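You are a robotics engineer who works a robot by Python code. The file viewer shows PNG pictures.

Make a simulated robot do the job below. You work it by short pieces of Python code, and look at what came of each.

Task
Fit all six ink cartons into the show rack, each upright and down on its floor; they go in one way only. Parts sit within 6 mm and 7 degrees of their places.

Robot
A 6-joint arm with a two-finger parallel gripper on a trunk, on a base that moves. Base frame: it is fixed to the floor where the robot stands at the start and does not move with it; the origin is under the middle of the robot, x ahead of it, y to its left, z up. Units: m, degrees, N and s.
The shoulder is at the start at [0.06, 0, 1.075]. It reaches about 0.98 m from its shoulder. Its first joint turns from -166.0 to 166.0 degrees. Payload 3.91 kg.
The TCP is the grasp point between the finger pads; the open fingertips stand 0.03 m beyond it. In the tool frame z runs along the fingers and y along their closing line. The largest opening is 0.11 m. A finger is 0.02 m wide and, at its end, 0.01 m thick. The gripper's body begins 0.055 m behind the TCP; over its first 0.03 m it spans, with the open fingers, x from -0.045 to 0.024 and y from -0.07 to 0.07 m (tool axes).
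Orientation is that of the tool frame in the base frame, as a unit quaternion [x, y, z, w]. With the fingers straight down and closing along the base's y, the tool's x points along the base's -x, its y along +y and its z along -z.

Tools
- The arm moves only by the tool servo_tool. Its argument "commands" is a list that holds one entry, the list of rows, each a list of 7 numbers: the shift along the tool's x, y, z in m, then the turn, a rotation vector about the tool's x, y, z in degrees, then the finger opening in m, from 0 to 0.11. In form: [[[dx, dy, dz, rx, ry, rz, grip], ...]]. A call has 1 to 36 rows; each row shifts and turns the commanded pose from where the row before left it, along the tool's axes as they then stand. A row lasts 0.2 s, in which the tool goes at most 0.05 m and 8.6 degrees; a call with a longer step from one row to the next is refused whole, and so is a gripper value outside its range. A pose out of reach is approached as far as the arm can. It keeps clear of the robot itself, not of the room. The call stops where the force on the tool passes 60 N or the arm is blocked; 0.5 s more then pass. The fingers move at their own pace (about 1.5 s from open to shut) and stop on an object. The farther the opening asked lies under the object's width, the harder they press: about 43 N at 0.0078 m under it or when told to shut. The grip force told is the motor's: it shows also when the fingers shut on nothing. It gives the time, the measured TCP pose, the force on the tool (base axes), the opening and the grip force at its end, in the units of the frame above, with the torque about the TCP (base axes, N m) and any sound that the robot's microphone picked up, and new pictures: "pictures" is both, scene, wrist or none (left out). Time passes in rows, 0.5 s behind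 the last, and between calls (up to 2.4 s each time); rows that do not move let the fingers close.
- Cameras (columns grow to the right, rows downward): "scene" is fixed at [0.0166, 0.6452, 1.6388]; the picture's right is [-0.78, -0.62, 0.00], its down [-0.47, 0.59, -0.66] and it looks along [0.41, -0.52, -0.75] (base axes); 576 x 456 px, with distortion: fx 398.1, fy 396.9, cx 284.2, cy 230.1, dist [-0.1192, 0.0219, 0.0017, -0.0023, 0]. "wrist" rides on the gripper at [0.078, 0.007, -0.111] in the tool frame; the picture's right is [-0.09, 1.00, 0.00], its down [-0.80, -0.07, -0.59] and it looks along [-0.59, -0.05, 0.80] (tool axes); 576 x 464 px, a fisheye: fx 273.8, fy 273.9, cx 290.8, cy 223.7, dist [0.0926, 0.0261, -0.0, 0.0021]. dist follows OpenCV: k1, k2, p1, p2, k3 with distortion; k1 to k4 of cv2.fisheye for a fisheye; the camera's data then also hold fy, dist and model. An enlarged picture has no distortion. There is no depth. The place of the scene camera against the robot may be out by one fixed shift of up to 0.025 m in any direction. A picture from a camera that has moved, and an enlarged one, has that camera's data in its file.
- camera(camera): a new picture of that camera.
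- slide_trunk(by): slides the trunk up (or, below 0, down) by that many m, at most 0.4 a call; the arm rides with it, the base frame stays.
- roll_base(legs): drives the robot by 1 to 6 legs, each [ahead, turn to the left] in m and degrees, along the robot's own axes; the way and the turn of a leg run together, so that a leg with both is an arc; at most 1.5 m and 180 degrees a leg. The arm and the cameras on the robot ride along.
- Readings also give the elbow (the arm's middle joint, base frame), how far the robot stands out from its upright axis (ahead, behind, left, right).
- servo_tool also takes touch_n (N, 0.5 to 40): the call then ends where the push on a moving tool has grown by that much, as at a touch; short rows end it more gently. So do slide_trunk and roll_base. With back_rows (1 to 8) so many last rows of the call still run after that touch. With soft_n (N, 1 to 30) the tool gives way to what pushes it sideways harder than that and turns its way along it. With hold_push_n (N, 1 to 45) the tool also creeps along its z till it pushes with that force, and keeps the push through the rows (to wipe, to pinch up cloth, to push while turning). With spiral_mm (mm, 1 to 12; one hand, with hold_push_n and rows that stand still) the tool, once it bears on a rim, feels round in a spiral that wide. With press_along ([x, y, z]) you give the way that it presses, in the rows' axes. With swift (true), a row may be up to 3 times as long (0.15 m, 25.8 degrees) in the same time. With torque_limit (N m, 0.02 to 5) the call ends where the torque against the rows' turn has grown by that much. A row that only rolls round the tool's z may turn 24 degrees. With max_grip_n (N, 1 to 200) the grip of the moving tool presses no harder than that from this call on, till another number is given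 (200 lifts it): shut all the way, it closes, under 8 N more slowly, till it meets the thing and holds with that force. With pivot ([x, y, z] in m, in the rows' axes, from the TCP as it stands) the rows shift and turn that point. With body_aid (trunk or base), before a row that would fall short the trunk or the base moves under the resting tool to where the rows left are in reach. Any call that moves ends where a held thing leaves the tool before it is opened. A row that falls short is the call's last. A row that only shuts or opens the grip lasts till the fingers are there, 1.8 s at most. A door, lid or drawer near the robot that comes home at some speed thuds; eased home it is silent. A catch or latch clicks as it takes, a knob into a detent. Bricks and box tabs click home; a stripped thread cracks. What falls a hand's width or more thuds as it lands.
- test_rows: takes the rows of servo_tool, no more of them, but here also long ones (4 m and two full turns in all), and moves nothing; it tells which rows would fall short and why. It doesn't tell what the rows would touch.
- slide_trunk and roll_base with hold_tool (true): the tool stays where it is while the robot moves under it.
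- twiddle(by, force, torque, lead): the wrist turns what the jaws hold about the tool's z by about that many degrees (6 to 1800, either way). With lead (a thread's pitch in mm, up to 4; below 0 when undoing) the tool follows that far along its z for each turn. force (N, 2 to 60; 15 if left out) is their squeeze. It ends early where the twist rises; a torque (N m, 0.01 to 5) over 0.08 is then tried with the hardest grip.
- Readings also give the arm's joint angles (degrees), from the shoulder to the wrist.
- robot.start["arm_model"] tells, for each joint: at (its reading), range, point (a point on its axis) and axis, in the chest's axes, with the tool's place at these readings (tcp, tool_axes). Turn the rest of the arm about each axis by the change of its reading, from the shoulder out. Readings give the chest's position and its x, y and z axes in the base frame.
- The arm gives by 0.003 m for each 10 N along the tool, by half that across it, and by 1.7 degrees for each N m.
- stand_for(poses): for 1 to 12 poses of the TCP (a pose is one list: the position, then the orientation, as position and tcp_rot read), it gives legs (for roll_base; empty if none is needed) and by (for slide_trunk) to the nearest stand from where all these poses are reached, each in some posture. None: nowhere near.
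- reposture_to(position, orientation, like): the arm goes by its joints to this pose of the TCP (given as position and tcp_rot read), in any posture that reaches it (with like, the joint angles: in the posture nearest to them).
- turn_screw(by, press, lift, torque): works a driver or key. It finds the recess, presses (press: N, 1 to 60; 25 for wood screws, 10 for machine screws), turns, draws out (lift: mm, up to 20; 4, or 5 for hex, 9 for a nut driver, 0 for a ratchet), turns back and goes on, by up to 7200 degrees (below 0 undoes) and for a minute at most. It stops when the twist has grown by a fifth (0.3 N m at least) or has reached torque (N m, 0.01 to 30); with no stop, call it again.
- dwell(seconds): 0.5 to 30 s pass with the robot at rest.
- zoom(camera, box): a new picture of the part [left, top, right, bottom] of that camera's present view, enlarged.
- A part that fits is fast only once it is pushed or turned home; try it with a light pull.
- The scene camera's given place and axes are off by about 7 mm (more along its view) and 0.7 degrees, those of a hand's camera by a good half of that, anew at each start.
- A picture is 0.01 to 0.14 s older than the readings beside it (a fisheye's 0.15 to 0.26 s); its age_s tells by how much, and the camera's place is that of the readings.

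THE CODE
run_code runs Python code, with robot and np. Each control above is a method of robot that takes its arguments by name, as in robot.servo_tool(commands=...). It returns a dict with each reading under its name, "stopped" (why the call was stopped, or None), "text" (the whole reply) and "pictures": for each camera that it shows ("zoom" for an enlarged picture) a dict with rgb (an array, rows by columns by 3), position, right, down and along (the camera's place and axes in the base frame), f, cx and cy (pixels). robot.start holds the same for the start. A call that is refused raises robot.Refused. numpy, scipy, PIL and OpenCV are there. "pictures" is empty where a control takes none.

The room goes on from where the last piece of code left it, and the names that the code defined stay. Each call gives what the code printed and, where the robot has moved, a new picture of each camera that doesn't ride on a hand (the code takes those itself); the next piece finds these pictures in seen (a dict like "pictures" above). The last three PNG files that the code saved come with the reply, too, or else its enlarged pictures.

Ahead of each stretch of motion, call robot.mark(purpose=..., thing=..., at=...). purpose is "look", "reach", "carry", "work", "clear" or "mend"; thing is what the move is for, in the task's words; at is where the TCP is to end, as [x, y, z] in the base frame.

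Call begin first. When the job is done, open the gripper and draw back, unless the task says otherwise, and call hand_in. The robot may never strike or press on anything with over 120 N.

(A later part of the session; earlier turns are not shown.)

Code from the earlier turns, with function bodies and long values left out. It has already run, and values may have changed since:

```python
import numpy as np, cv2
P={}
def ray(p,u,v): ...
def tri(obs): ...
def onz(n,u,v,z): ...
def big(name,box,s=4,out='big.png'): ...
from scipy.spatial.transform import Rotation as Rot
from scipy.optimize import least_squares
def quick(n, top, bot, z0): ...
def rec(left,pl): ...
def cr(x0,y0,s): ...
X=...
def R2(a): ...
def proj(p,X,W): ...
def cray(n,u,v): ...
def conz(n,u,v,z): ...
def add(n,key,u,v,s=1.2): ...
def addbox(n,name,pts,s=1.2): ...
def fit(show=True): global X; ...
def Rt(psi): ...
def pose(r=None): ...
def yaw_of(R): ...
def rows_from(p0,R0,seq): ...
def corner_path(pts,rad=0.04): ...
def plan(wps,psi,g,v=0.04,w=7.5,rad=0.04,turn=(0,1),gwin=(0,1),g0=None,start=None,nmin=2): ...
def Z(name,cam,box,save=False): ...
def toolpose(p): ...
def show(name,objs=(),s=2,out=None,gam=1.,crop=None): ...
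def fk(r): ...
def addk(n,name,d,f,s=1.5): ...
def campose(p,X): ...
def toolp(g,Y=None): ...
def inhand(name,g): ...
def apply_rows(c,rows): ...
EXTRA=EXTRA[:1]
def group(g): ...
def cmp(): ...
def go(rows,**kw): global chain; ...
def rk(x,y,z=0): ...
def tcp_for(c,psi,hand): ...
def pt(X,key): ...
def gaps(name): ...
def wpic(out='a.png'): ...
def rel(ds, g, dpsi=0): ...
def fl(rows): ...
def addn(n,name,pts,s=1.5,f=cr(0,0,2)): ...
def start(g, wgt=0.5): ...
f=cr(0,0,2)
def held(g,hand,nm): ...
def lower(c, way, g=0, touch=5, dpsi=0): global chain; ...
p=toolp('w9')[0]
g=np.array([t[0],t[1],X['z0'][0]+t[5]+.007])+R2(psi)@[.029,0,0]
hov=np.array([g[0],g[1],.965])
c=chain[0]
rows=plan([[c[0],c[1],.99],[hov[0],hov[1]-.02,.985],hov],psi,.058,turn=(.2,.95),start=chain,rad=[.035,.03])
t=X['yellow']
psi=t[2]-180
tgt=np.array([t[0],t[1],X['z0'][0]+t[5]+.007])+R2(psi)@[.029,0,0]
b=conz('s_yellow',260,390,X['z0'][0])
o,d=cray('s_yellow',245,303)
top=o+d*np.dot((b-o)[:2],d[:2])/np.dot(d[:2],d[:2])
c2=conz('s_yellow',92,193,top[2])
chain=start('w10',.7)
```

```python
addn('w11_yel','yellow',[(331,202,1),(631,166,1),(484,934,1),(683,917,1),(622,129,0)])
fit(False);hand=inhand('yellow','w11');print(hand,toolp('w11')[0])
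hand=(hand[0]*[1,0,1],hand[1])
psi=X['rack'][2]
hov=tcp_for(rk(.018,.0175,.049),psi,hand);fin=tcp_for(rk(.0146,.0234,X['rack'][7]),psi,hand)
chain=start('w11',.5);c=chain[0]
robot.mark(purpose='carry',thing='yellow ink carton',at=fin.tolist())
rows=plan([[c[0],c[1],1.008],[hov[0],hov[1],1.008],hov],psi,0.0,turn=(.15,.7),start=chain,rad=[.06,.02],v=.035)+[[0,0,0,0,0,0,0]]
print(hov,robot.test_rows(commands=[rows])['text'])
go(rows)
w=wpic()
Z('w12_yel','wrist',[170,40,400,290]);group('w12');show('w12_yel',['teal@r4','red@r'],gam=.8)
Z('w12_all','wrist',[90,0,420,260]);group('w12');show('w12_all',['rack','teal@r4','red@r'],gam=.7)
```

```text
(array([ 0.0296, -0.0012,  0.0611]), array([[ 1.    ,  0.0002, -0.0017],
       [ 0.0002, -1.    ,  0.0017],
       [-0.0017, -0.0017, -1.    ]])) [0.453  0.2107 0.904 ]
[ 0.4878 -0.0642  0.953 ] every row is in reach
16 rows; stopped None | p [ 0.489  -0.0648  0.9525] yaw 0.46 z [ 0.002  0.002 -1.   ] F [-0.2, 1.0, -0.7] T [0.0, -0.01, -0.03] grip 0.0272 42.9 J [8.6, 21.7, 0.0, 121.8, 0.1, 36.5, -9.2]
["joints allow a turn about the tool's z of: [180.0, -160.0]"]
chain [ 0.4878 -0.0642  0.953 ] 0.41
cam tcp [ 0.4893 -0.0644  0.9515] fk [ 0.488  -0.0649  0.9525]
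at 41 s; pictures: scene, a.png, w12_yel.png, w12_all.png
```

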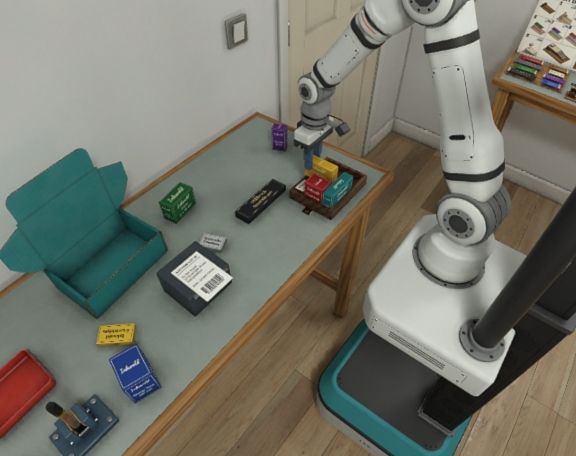

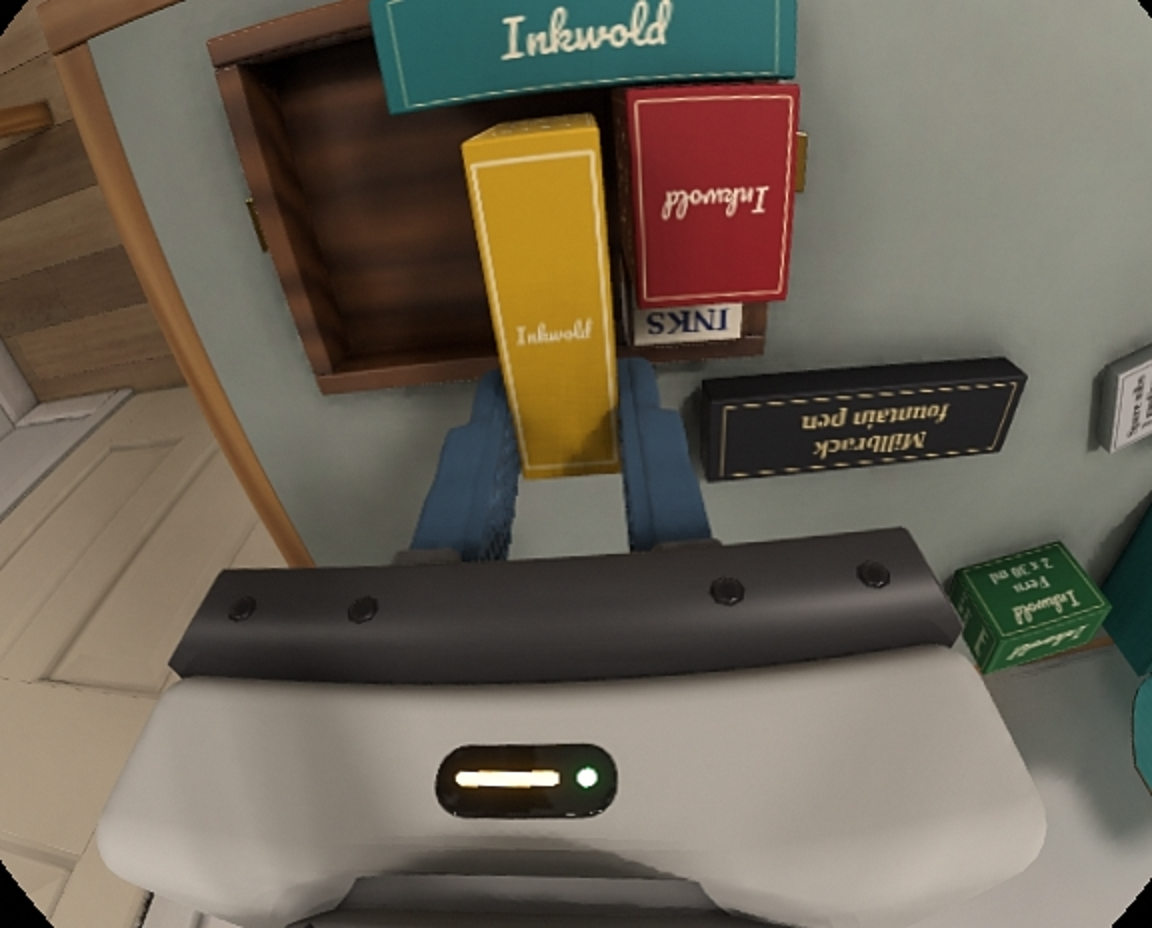

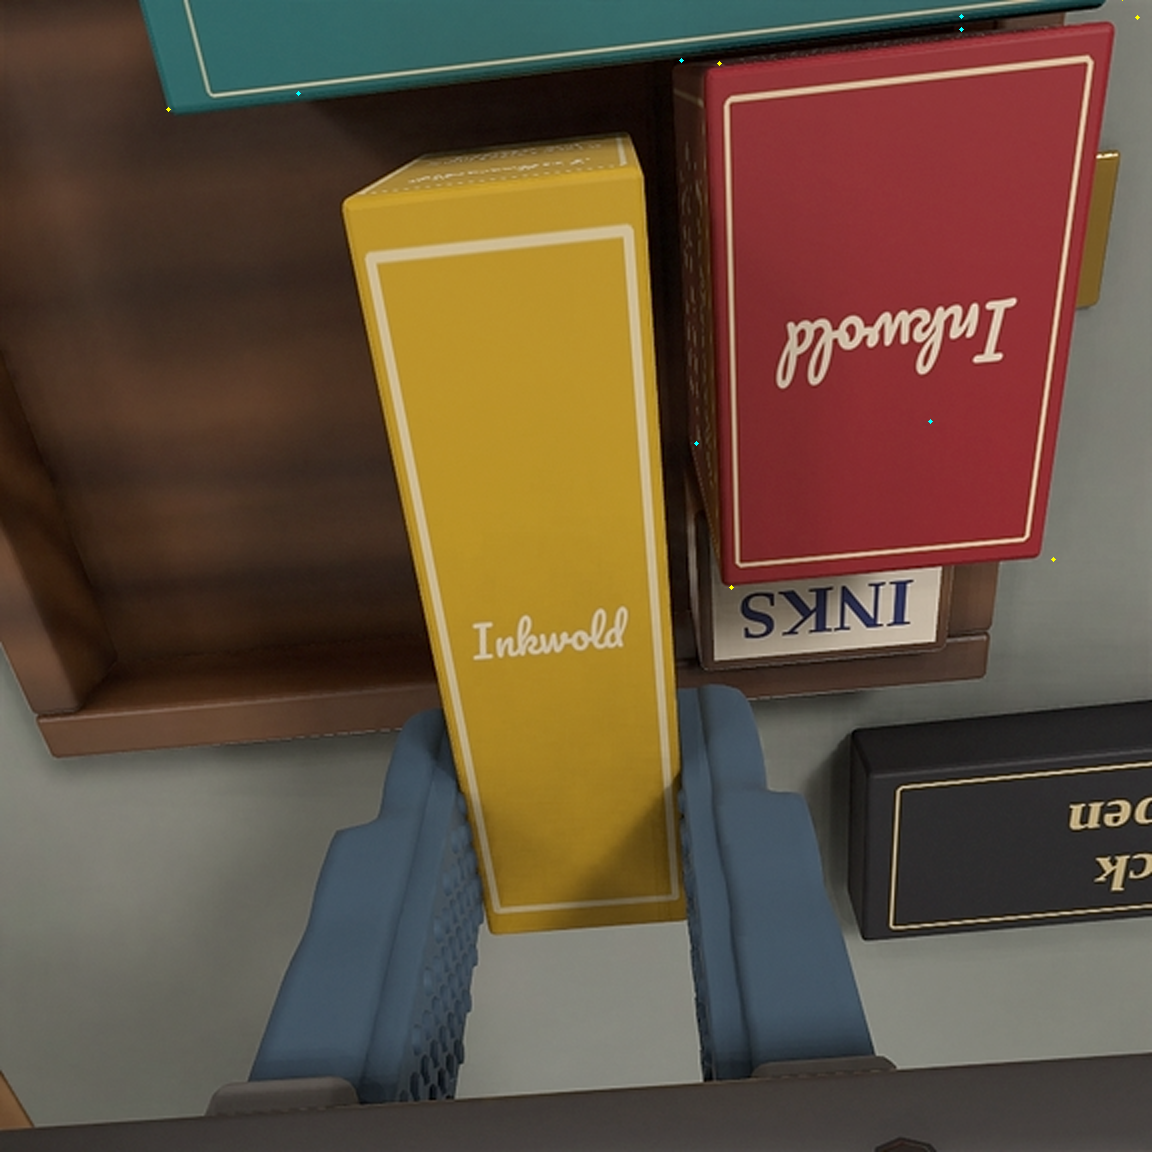

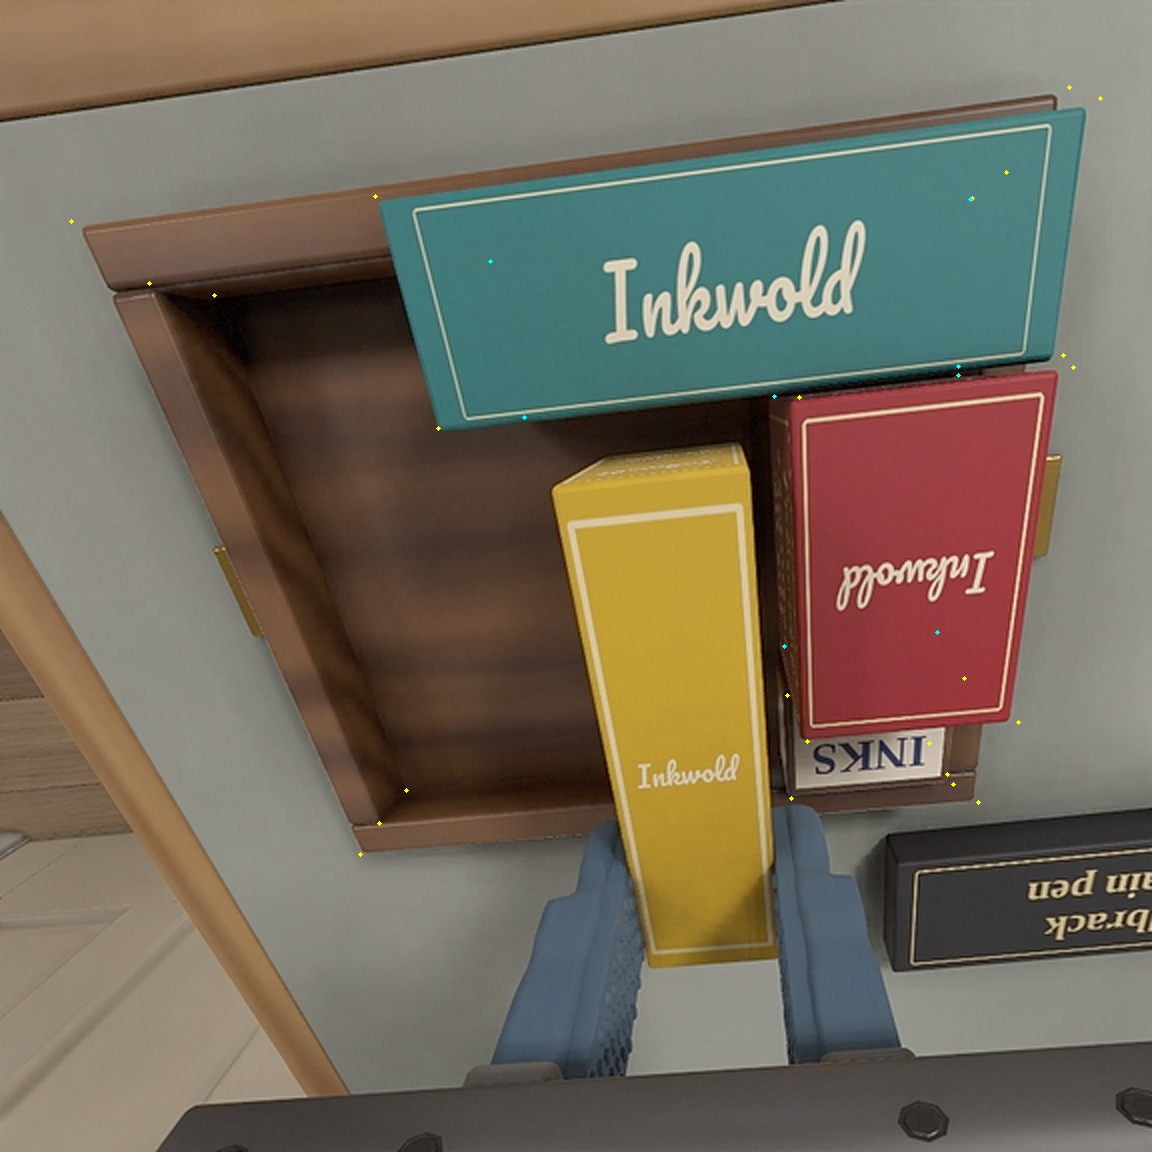

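```python
addn('w12_all','teal@r4',[(380,201,1),(1087,107,1),(1053,358,1),(441,431,1)]);addn('w12_all','red@r',[(791,402,1),(1059,372,1),(1009,721,1),(801,740,1)])
addk('w12_all','rack',{('ot',-1,-1):(81,227),('it',-1,-1):(156,287),('it',1,-1):(380,822),('ot',1,-1):(363,853),('ot',-1,1):(1057,94),('ot',1,1):(973,800)},f,1.5)
addk('w12_yel','lab',{(1,-1):(714,660),(1,1):(935,642)},f,1)
addk('w12_yel','rack',{('st',1,-1):(701,672),('ot',1,1):(985,679)},f,2)
addn('w12_yel','red@r',[(706,68,1),(1115,22,1),(1039,557,1),(722,586,1)])
fit(False);gaps('teal@r4');gaps('red@r');print(toolp('w12')[0])
def fithand(n,g,nm,hand,pts,f=cr(0,0,2)):
    p,R=toolp(g);L,W,H=X[nm][3:6]
    def cs(v,ks):
        Q=Rot.from_rotvec(v[3:]).as_matrix()@hand[1]
        return np.array([p+R@(hand[0]+v[:3]+Q@[i*L/2,j*W/2,k*H]) for i,j,k in ks])
    K=[];U=[]
    for u,v,k in pts:
        ks=[(i,j,k) for i in(-1,1) for j in(-1,1)];uv=np.array(f(u,v));K.append(ks[int(np.argmin(np.linalg.norm(proj(P[n],X,cs(np.zeros(6),ks))-uv,axis=1)))]);U.append(uv)
    s=least_squares(lambda v:np.r_[((proj(P[n],X,cs(v,K))-U)/1.2).ravel(),v/[.002,.001,.001,.004,.01,.004]],np.zeros(6),x_scale=1e-3)
    print('hand change mm',s.x[:3]*1000,'deg',np.degrees(s.x[3:]),'rms',np.sqrt((s.fun[:-6]**2).mean()))
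    return hand[0]+s.x[:3],Rot.from_rotvec(s.x[3:]).as_matrix()@hand[1]
hand2=fithand('w12_yel','w12','yellow',hand,[(341,203,1),(642,167,1),(490,935,1),(688,918,1),(629,131,0)])
c=held('w12',hand2,'yellow')
```

```text
teal@r4 x -60.3..-32.2  y -20.2..83.0 yaw 90.05 | walls x +-60.4 y +-83.2 sign from 31.1 38.4
red@r x -30.6..27.5  y 39.6..82.8 yaw -0.06 | walls x +-60.4 y +-83.2 sign from 31.1 38.4
[ 0.4891 -0.0638  0.9538]
hand change mm [-0.1783 -0.3281 -0.0745] deg [ 0.0156 -0.0213  0.0256] rms 0.5004043148169046
held centre [19.3 17.5 42. ] x -24.5..63.1 y 3.5..31.5 z 41.8..42.2 yaw -179.94 up [0.0037 0.0023 1.    ]
at 41 s; pictures: none, as the robot has not moved
```

```python
robot.mark(purpose='carry',thing='yellow ink carton',at=tcp_for(rk(.0145,.0234,X['rack'][7]),psi,hand2).tolist())
lower(c,[(14.6,21.5,32),(14.6,22,17),(14.6,23.2,6),(14.6,23.2,-2)])
Z('w13_yel','wrist',[170,40,400,290]);group('w13');show('w13_yel',['teal@r4','red@r'],gam=.8)
Z('w13_all','wrist',[60,0,450,280]);group('w13');show('w13_all',['rack','teal@r4','red@r'],gam=.7)
```

```text
12 rows; stopped stopped in row 12: the force on the tool changed by as much as was asked; the commanded pose now lies on the row's line, as far along as the tool got | p [ 0.4854 -0.0615  0.9124] yaw 0.46 z [ 0.004  0.002 -1.   ] F [-0.5, 0.7, 0.9] T [-0.01, -0.05, 0.01] grip 0.0272 43.0 J [8.2, 26.0, 0.0, 123.7, 0.2, 30.2, -8.8]
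["joints allow a turn about the tool's z of: [180.0, -160.0]", "stopped in row 12: the force on the tool changed by as much as was asked; the commanded pose now lies on the row's line, as far along as the tool got"]
chain [ 0.4831 -0.0585  0.9089] 0.41
at 44 s; pictures: scene, w13_yel.png, w13_all.png
```

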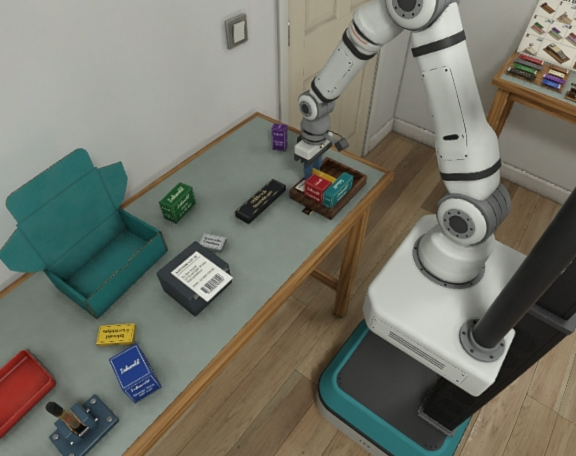

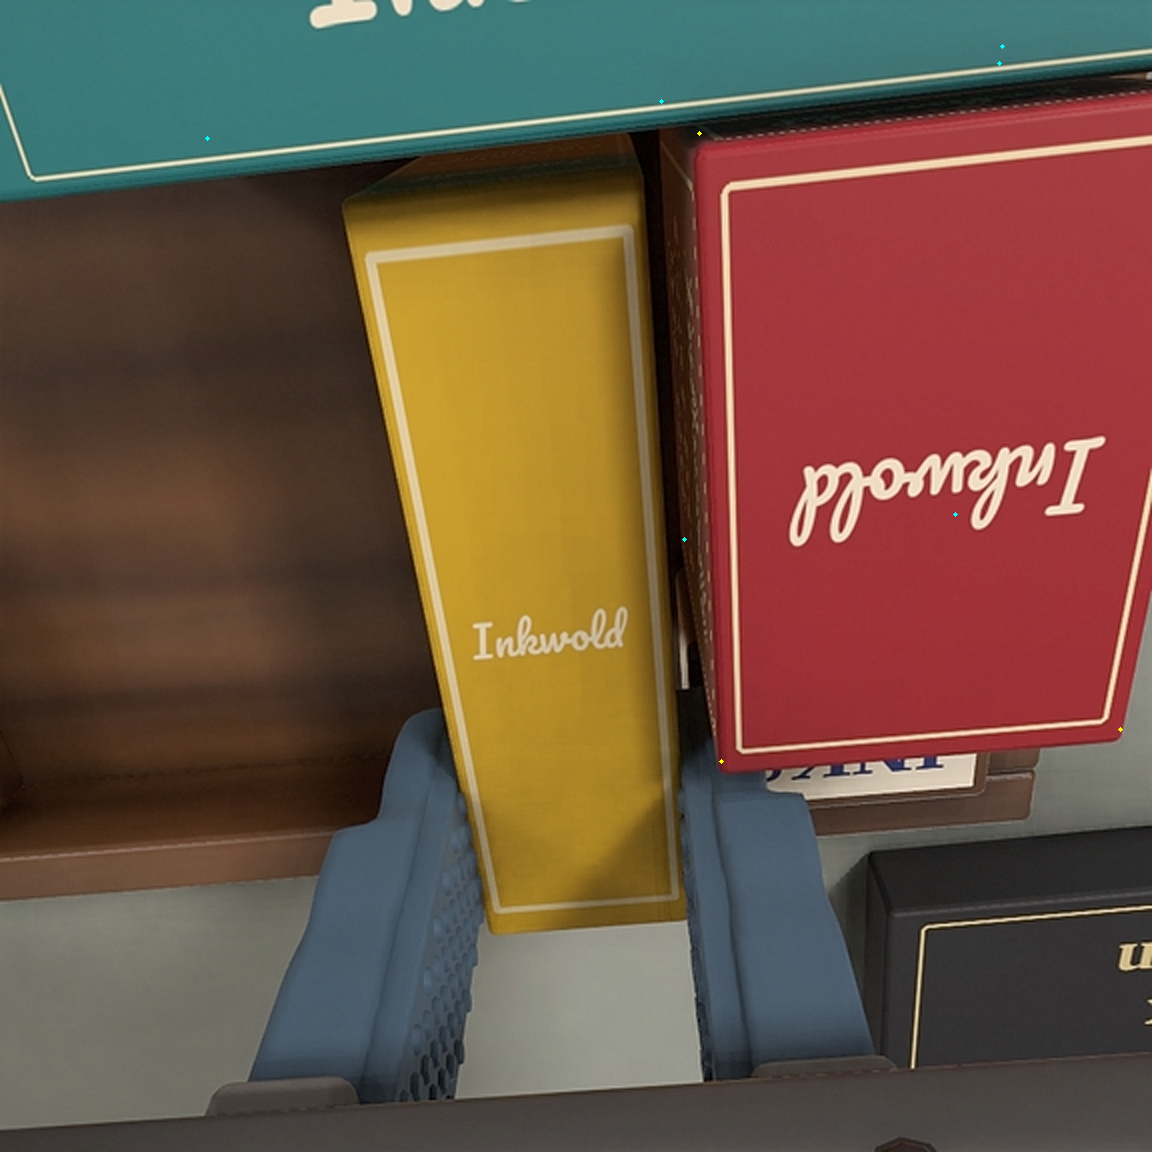

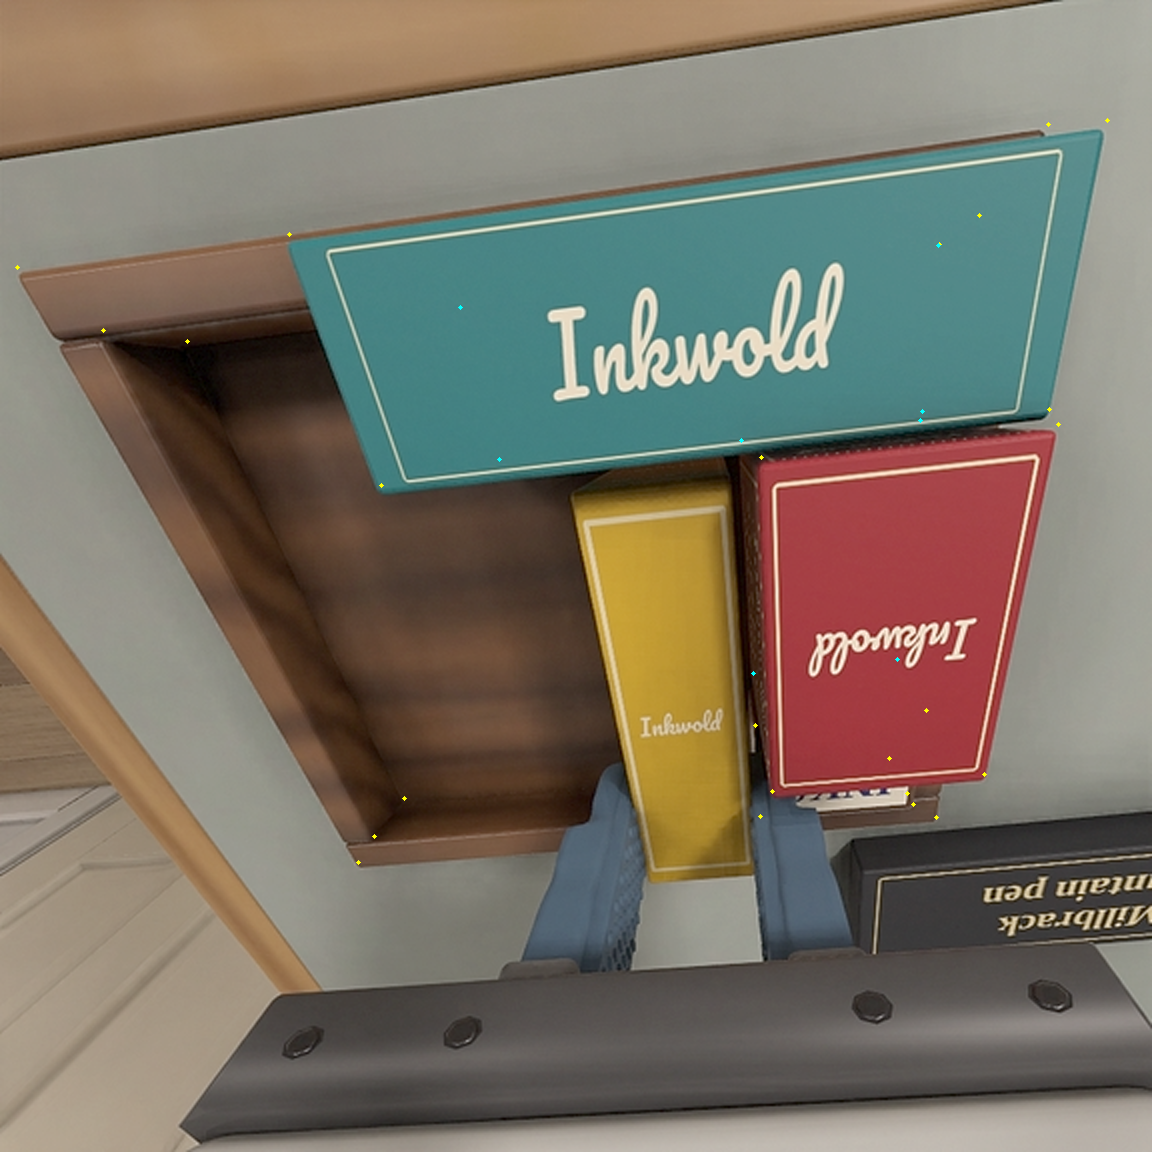

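```python
addn('w13_all','teal@r4',[(288,241,1),(1105,128,1),(1047,418,1),(382,494,1)]);addn('w13_all','red@r',[(760,464,1),(1056,431,1),(985,779,1),(772,797,1)])
addk('w13_all','rack',{('ot',-1,-1):(17,273),('it',-1,-1):(105,336),('it',1,-1):(376,840),('ot',1,-1):(360,867),('ot',-1,1):(1045,130),('ot',1,1):(937,821)},f,1.5)
addk('w13_yel','lab',{(1,1):(973,785)},f,1)
addn('w13_yel','red@r',[(696,147,1),(1121,739,1),(721,773,1)])
fit(False);gaps('teal@r4');gaps('red@r');print(toolp('w13')[0]);c=held('w13',hand2,'yellow')
```

```text
teal@r4 x -60.3..-32.2  y -20.2..83.0 yaw 90.03 | walls x +-60.4 y +-83.2 sign from 31.1 38.4
red@r x -30.6..27.5  y 39.6..82.8 yaw 0.02 | walls x +-60.4 y +-83.2 sign from 31.1 38.4
[ 0.4848 -0.0599  0.912 ]
held centre [15.2 21.5  0.1] x -28.6..59.0 y 7.5..35.5 z -0.0..0.2 yaw 179.99 up [0.0014 0.0021 1.    ]
at 44 s; pictures: none, as the robot has not moved
```

```python
Z('s13_box','scene',[70,135,200,265]);show('s13_box')
Z('w13_box','wrist',[456,230,576,390]);P['w13_box']['grp']='w13';show('w13_box')
z0=X['z0'][0]
print(conz('w1_rg',412,393,z0),conz('w0_green',322,383,z0))
```

```text
[0.7839 0.3665 0.8427] [0.794  0.3752 0.8427]
at 44 s; pictures: s13_box.png, w13_box.png
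```

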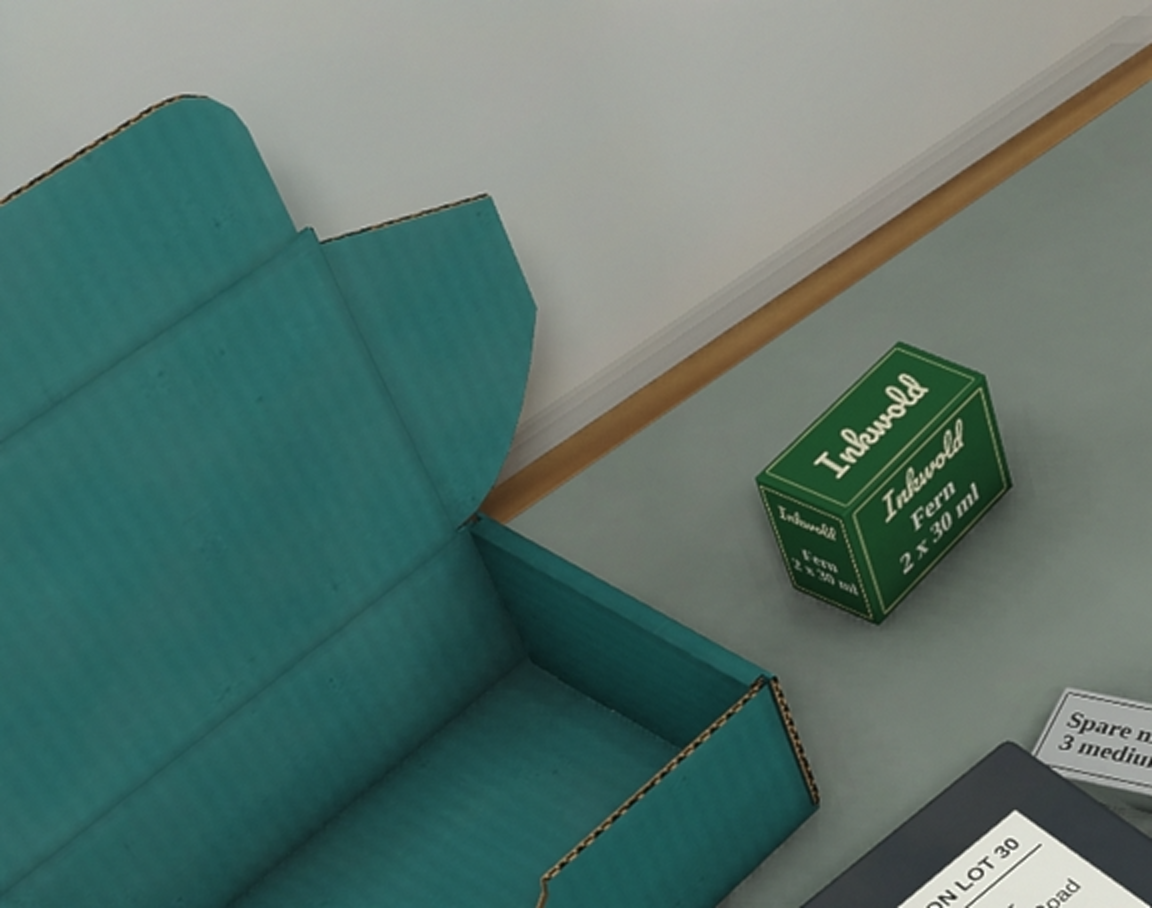

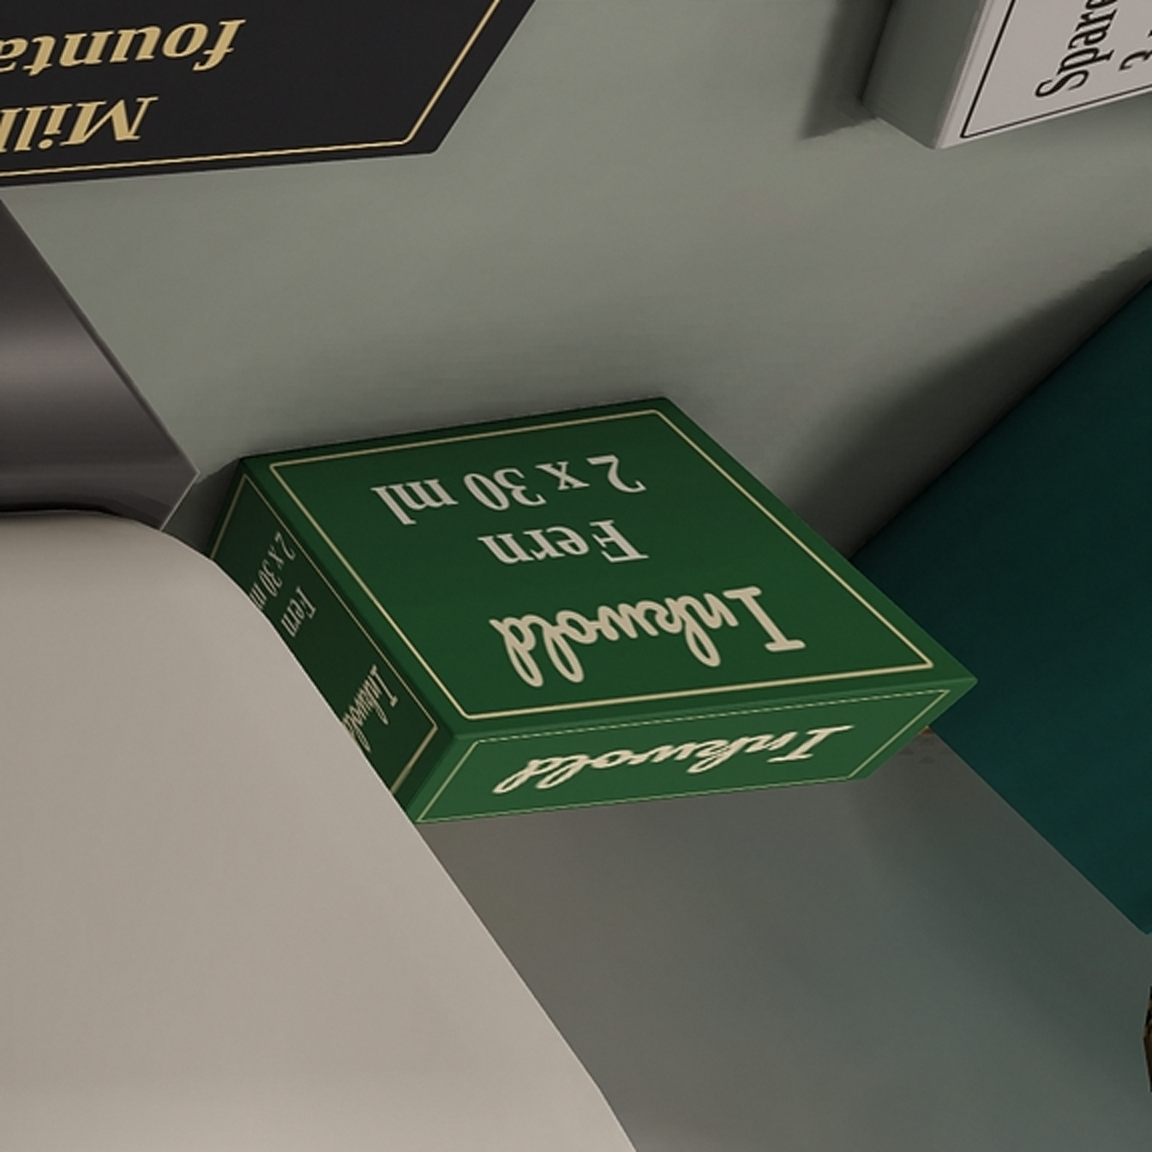

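```python
def tri2(obs):
    A=np.zeros((3,3));b=np.zeros(3);M_=[]
    for n,u,v in obs:
        o,d=cray(n,u,v);M=np.eye(3)-np.outer(d,d);A+=M;b+=M@o;M_.append((M,o))
    x=np.linalg.solve(A,b);return x,[round(1000*float(np.linalg.norm(M@(x-o))),1) for M,o in M_]
print('hinge',tri2([('s13_box',239,257),('w0_green',404,447),('w1_rg',531,497)]))
for nm,uv in dict(lidcorner=(311,229),flaptop=(487,195),flapmid=(537,309),flaplow=(520,420)).items():
    o,d=cray('s13_box',uv[0]/2,uv[1]/2)
    print(nm,[o+d*(y-o[1])/d[1] for y in(.37,.34,.32,.30)])
    print('   in w0_green',[np.round(proj(P['w0_green'],X,o+d*(y-o[1])/d[1])[0]) for y in(.37,.34,.32,.30)])
```

```text
hinge (array([0.7819, 0.3664, 0.9188]), [0.4, 1.0, 0.8])
lidcorner [array([0.7993, 0.37  , 1.049 ]), array([0.885 , 0.34  , 0.9854]), array([0.942, 0.32 , 0.943]), array([0.9991, 0.3   , 0.9006])]
   in w0_green [array([587., 637.]), array([368., 605.]), array([263., 590.]), array([180., 578.])]
flaptop [array([0.6562, 0.37  , 1.135 ]), array([0.7261, 0.34  , 1.0809]), array([0.7728, 0.32  , 1.0448]), array([0.8194, 0.3   , 1.0087])]
   in w0_green [array([1096.,  691.]), array([700., 637.]), array([524., 613.]), array([391., 595.])]
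flapmid [array([0.6542, 0.37  , 1.0923]), array([0.7239, 0.34  , 1.0334]), array([0.7704, 0.32  , 0.9942]), array([0.8169, 0.3   , 0.955 ])]
   in w0_green [array([938., 585.]), array([599., 550.]), array([445., 534.]), array([327., 522.])]
flaplow [array([0.7003, 0.37  , 1.0187]), array([0.7751, 0.34  , 0.9517]), array([0.8249, 0.32  , 0.9071]), array([0.8748, 0.3   , 0.8625])]
   in w0_green [array([656., 501.]), array([412., 482.]), array([298., 473.]), array([207., 466.])]
at 44 s; pictures: none, as the robot has not moved
```

```python
p=toolp('w13')[0];chain=(p+[-.0005,.0007,0],Rt(.41));X['yellow@r']=np.array([*rk(c[0],c[1]+.002)[:2],X['rack'][2]])
EXTRA.append(lambda Y,v=X['yellow@r'].copy():(Y['yellow@r']-v)/[.003,.003,2])
robot.mark(purpose='carry',thing='yellow ink carton',at=(p+[0,.002,0]).tolist())
go(fl(rel([(0,.0022,0)],0)))
robot.mark(purpose='clear',thing='yellow ink carton',at=(p+[0,.002,0]).tolist())
go([[0,0,0,0,0,0,.044]])
t=X['green'];psi=t[2];hov=np.array([t[0],t[1],.968])
robot.mark(purpose='reach',thing='green ink carton',at=[float(t[0]),float(t[1]),float(X['z0'][0]+t[5])])
c=chain[0]
rows=plan([[c[0],c[1],.995],[hov[0]-.012,hov[1]-.016,.99],hov],psi,.07,g0=.044,gwin=(.3,1),turn=(.14,.88),start=chain,rad=[.03,.03],w=8.2)+[[0,0,0,0,0,0,.07]]
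print(robot.test_rows(commands=[rows])['text'])
go(rows)
Z('s14_rack','scene',[281,135,377,231]);show('s14_rack',['yellow@r','red@r'],gam=.7)
Z('w14_g','wrist',[195,65,375,245]);group('w14');show('w14_g',['green'])
w=wpic()
```

```text
1 rows; stopped None | p [ 0.4831 -0.0586  0.9115] yaw 0.57 z [ 0.002  0.    -1.   ] F [0.5, -0.8, 1.1] T [-0.03, -0.01, 0.0] grip 0.0272 43.3 J [7.8, 25.9, 0.0, 123.9, -0.1, 30.1, -8.2]
["joints allow a turn about the tool's z of: [180.0, -160.0]"]
chain [ 0.4843 -0.057   0.912 ] 0.41
1 rows; stopped None | p [ 0.4832 -0.0586  0.9112] yaw 0.57 z [ 0.002  0.    -1.   ] F [0.4, -0.3, 0.3] T [0.02, 0.0, 0.01] grip 0.0439 0.0 J [7.8, 26.0, 0.0, 123.9, 0.0, 30.1, -8.3]
['mean force: [-0.12, -0.62, 0.27]', "joints allow a turn about the tool's z of: [180.0, -160.0]"]
chain [ 0.4843 -0.057   0.912 ] 0.41
every row is in reach
24 rows; stopped None | p [0.7147 0.2347 0.9697] yaw 100.39 z [-0.0015  0.0013 -1.    ] F [0.0, -0.1, -0.1] T [0.04, 0.01, 0.0] grip 0.0696 0.1 J [-19.6, 52.7, 0.0, 60.7, 0.0, 66.7, -80.8]
["joints allow a turn about the tool's z of: [250.0, -90.0]"]
chain [0.7159 0.2356 0.968 ] 100.39
cam tcp [0.7144 0.2325 0.9693] fk [0.7144 0.233  0.9698]
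at 50 s; pictures: scene, s14_rack.png, w14_g.png, a.png
```

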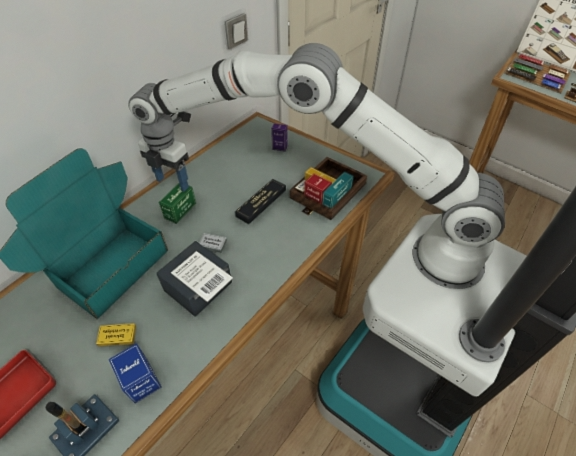

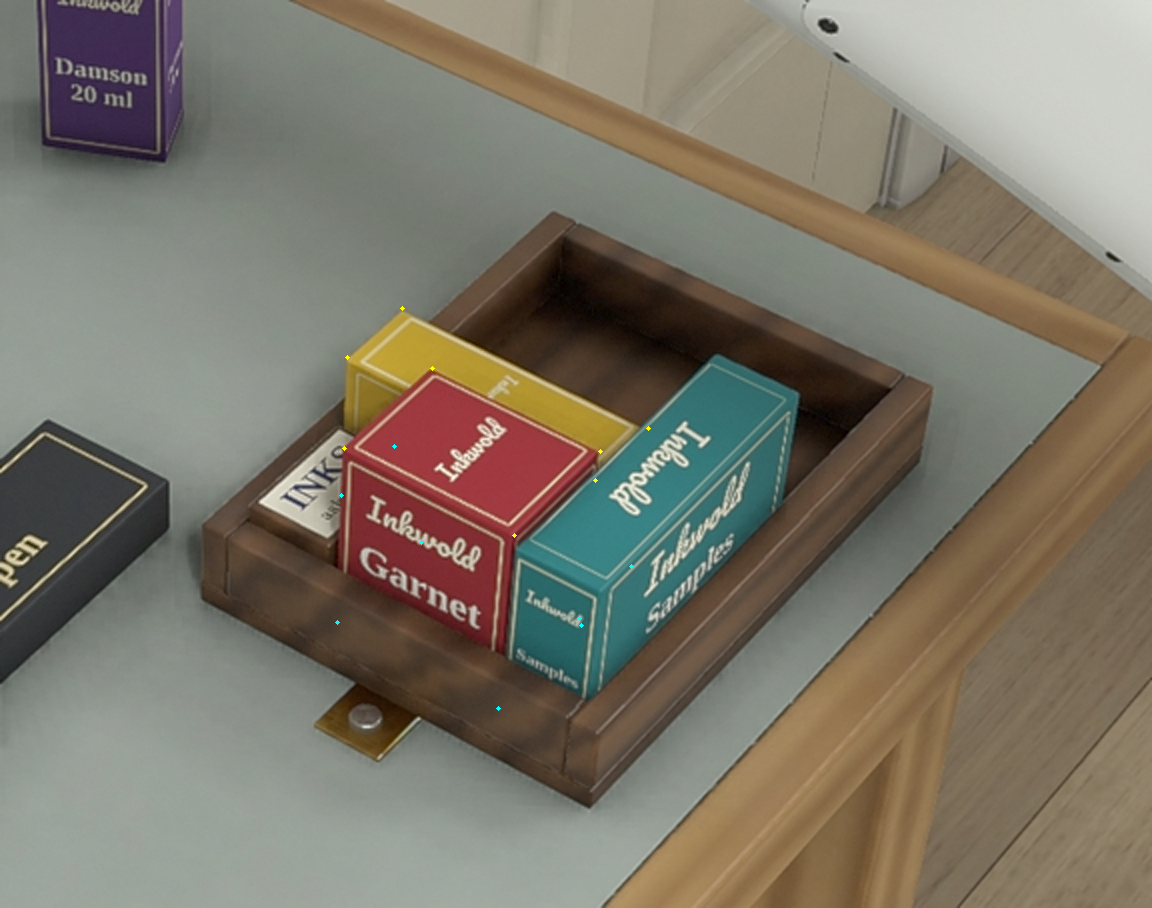

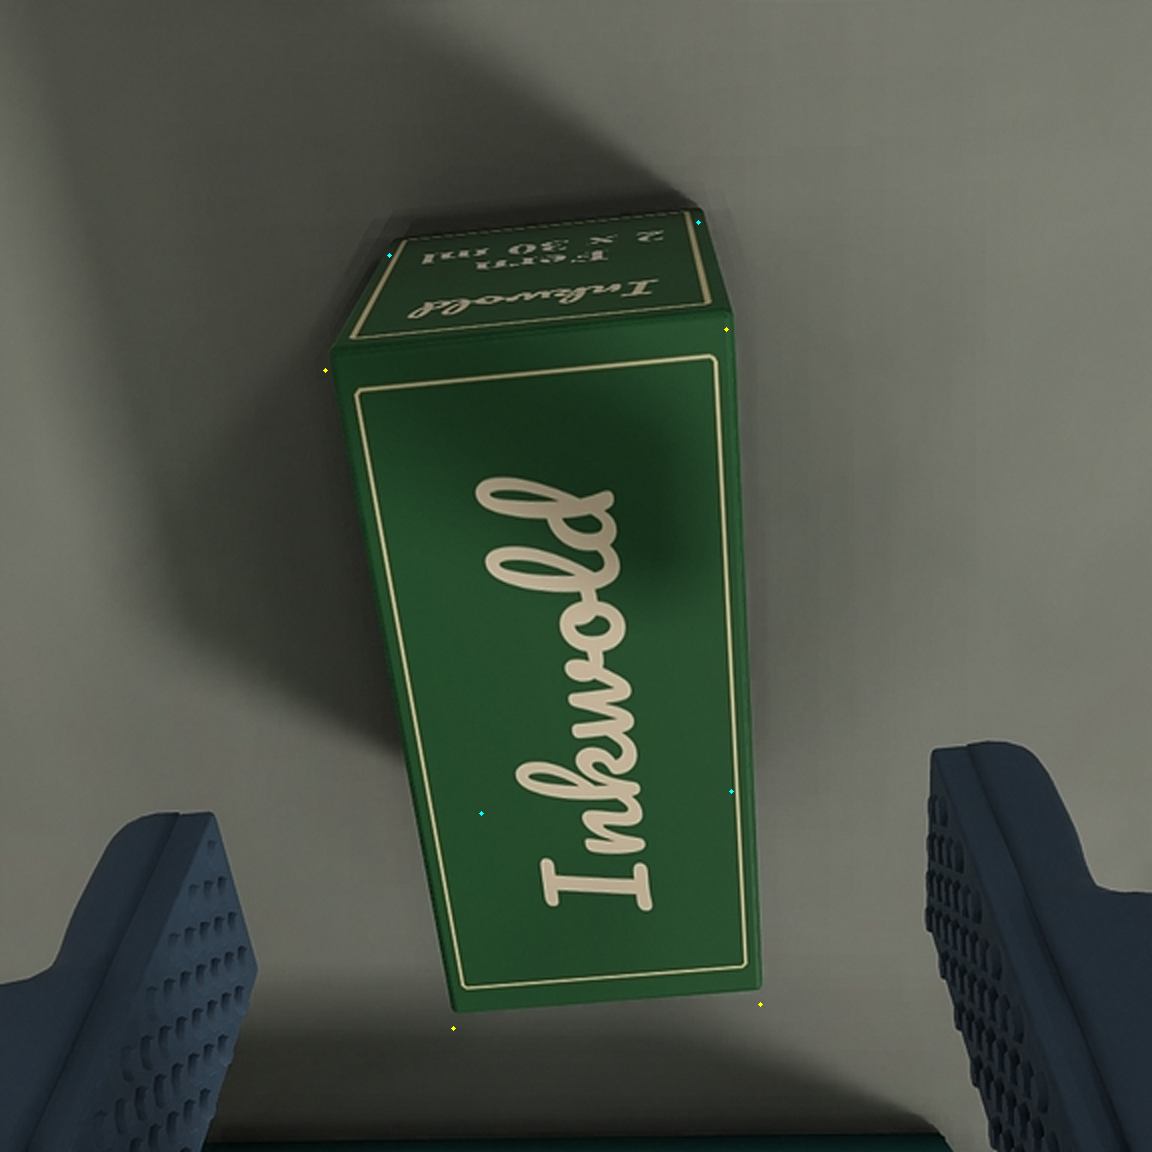

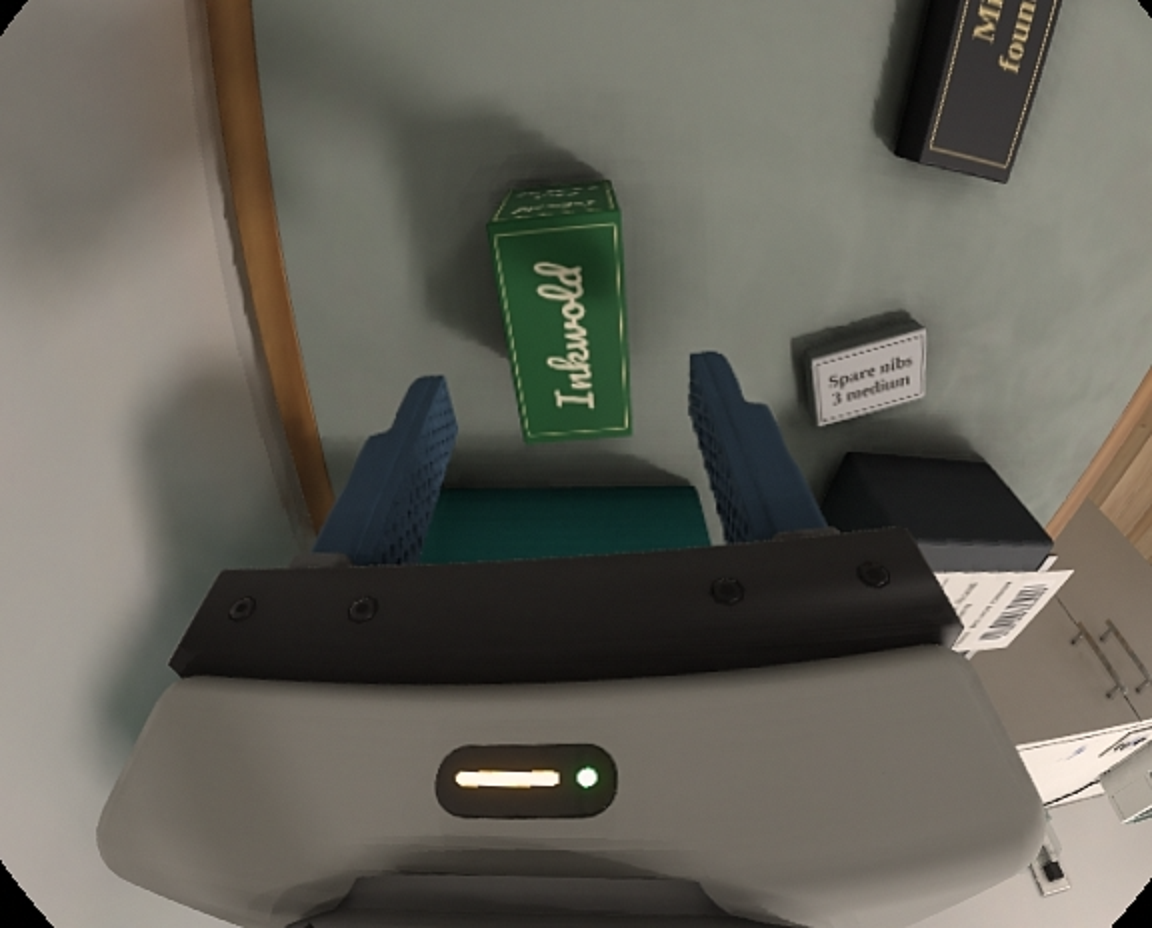

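```python
addn('w14_g','green',[(329,353,1),(732,311,1),(453,1014,1),(762,989,1),(393,238,0),(702,207,0)])
addn('s14_rack','yellow@r',[(402,310,1),(346,360,1)],1.2)
fit(False);gaps('yellow@r');print(X['green'],toolp('w14')[0])
t=X['green'];psi=t[2];tgt=np.array([t[0],t[1],X['z0'][0]+t[5]+.001])
chain=start('w14',.7)
robot.mark(purpose='reach',thing='green ink carton',at=tgt.tolist())
go(plan([[tgt[0],tgt[1],.945],tgt],psi,.07,v=.025,start=chain,rad=.01)+[[0,0,0,0,0,0,0]]*2)
Z('w15_g','wrist',[175,90,405,300]);group('w15')
show('w15_g',['green'])
```

```text
yellow@r x -29.2..58.4  y 10.5..38.5 yaw 0.06 | walls x +-60.4 y +-83.2 sign from 31.1 38.3
[  0.7159   0.2353 100.3132   0.088    0.043    0.0622] [0.7147 0.2336 0.9702]
6 rows; stopped None | p [0.7156 0.2357 0.9047] yaw 100.39 z [-0.0044  0.001  -1.    ] F [0.9, -0.5, 1.1] T [-0.02, -0.04, 0.0] grip 0.0431 42.9 J [-19.7, 57.2, 0.0, 62.4, 0.0, 60.6, -80.7]
['mean force: [-0.18, 0.1, 0.02]', "joints allow a turn about the tool's z of: [250.0, -90.0]"]
chain [0.7159 0.2353 0.9058] 100.31
at 53 s; pictures: scene, w15_g.png
```

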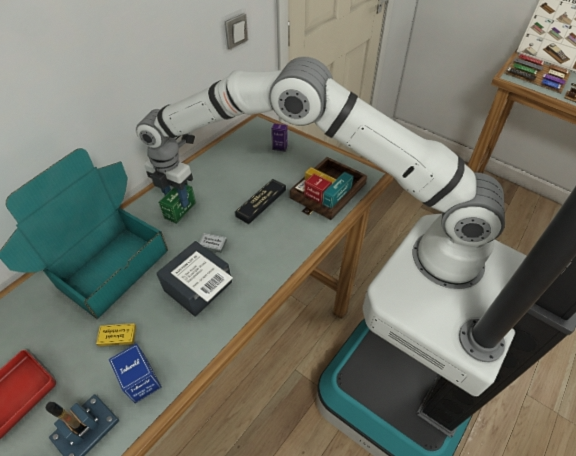

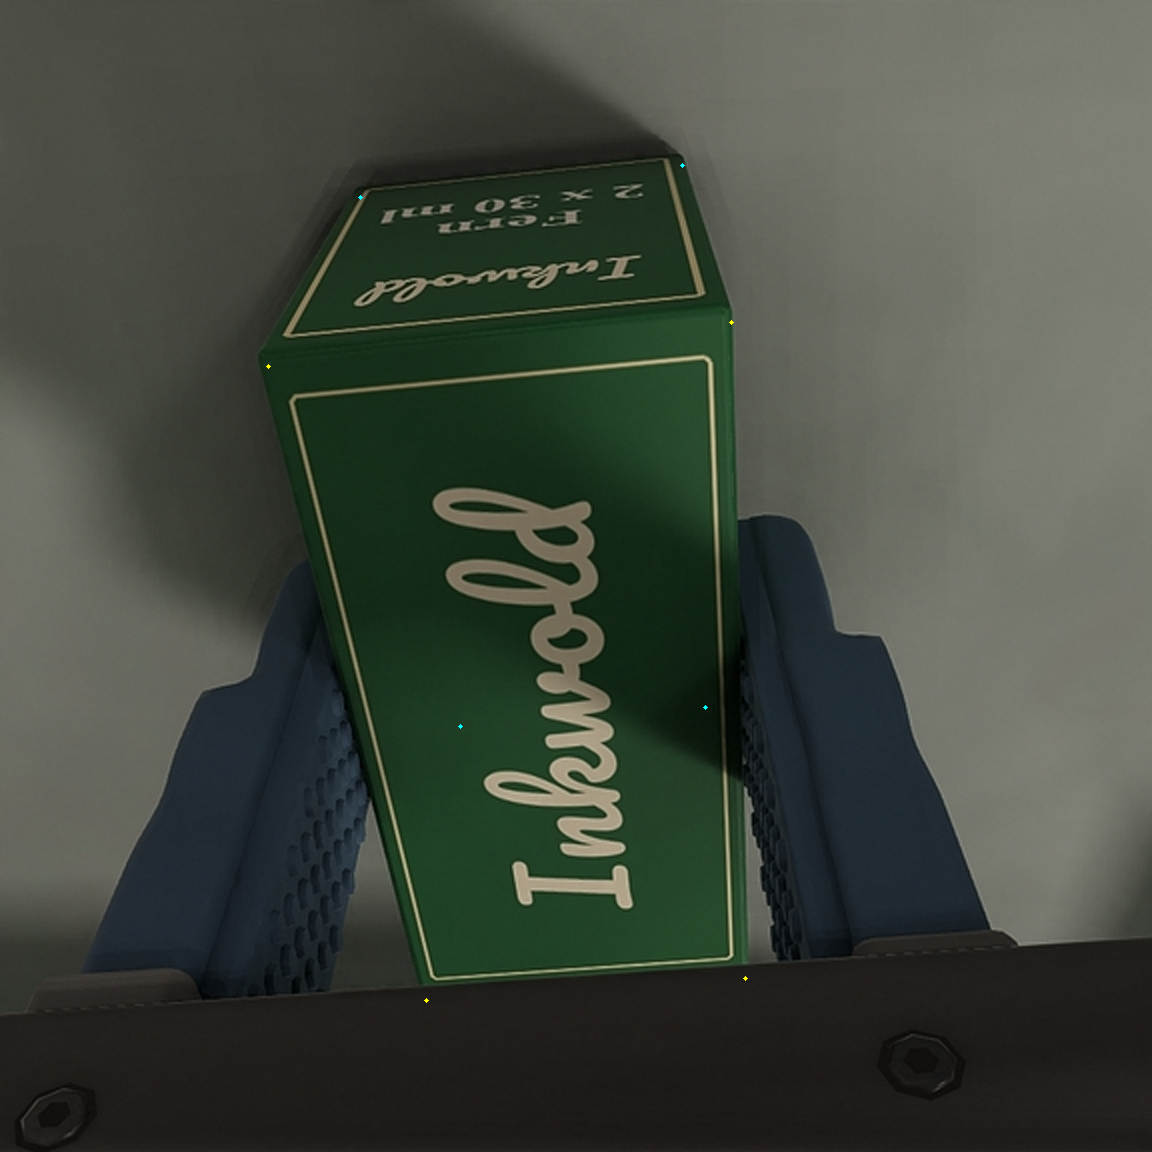

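```python
X['green@g']=X['green'][:3].copy()
addn('w15_g','green@g',[(257,353,1),(731,308,1),(355,188,0),(682,153,0)])
EXTRA.append(lambda Y:(Y['green@g']-Y['green'][:3])/[.0007,.0003,1])
fit(False);hand=inhand('green@g','w15');print(hand,toolp('w15')[0])
psi=90+X['rack'][2]
hov=tcp_for(rk(.035,-.041,.046),psi,hand);fin=tcp_for(rk(.0381,-.0372,X['rack'][7]),psi,hand)
chain=start('w15',.5);c=chain[0]
robot.mark(purpose='carry',thing='green ink carton',at=fin.tolist())
rows=plan([[c[0],c[1],1.002],[hov[0],hov[1],1.002],hov],psi,0.0,turn=(.15,.7),start=chain,rad=[.06,.02],v=.038)+[[0,0,0,0,0,0,0]]
print(hov,robot.test_rows(commands=[rows])['text'])
go(rows)
w=wpic()
Z('w16_g','wrist',[175,90,405,300]);Z('w16_all','wrist',[200,80,520,320]);group('w16');show('w16_g',['rack'],gam=.8);show('w16_all',['rack','teal@r4','red@r','yellow@r'],gam=.7)
```

```text
(array([ 0.0007, -0.0006,  0.0617]), array([[-1.    , -0.0008, -0.0006],
       [-0.0008,  1.    ,  0.0027],
       [ 0.0006,  0.0027, -1.    ]])) [0.7156 0.2356 0.9044]
[ 0.4752 -0.1223  0.9504] every row is in reach
19 rows; stopped None | p [ 0.4761 -0.122   0.9505] yaw 90.57 z [-0.0042  0.0014 -1.    ] F [0.3, -0.5, -1.9] T [0.0, 0.0, 0.02] grip 0.0431 42.8 J [16.4, 21.8, 0.0, 121.7, 0.0, 36.8, -107.0]
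["joints allow a turn about the tool's z of: [280.0, -60.0]"]
chain [ 0.4752 -0.1223  0.9504] 90.39
cam tcp [ 0.4754 -0.1228  0.9525] fk [ 0.4747 -0.1226  0.9523]
at 57 s; pictures: scene, a.png, w16_g.png, w16_all.png
```

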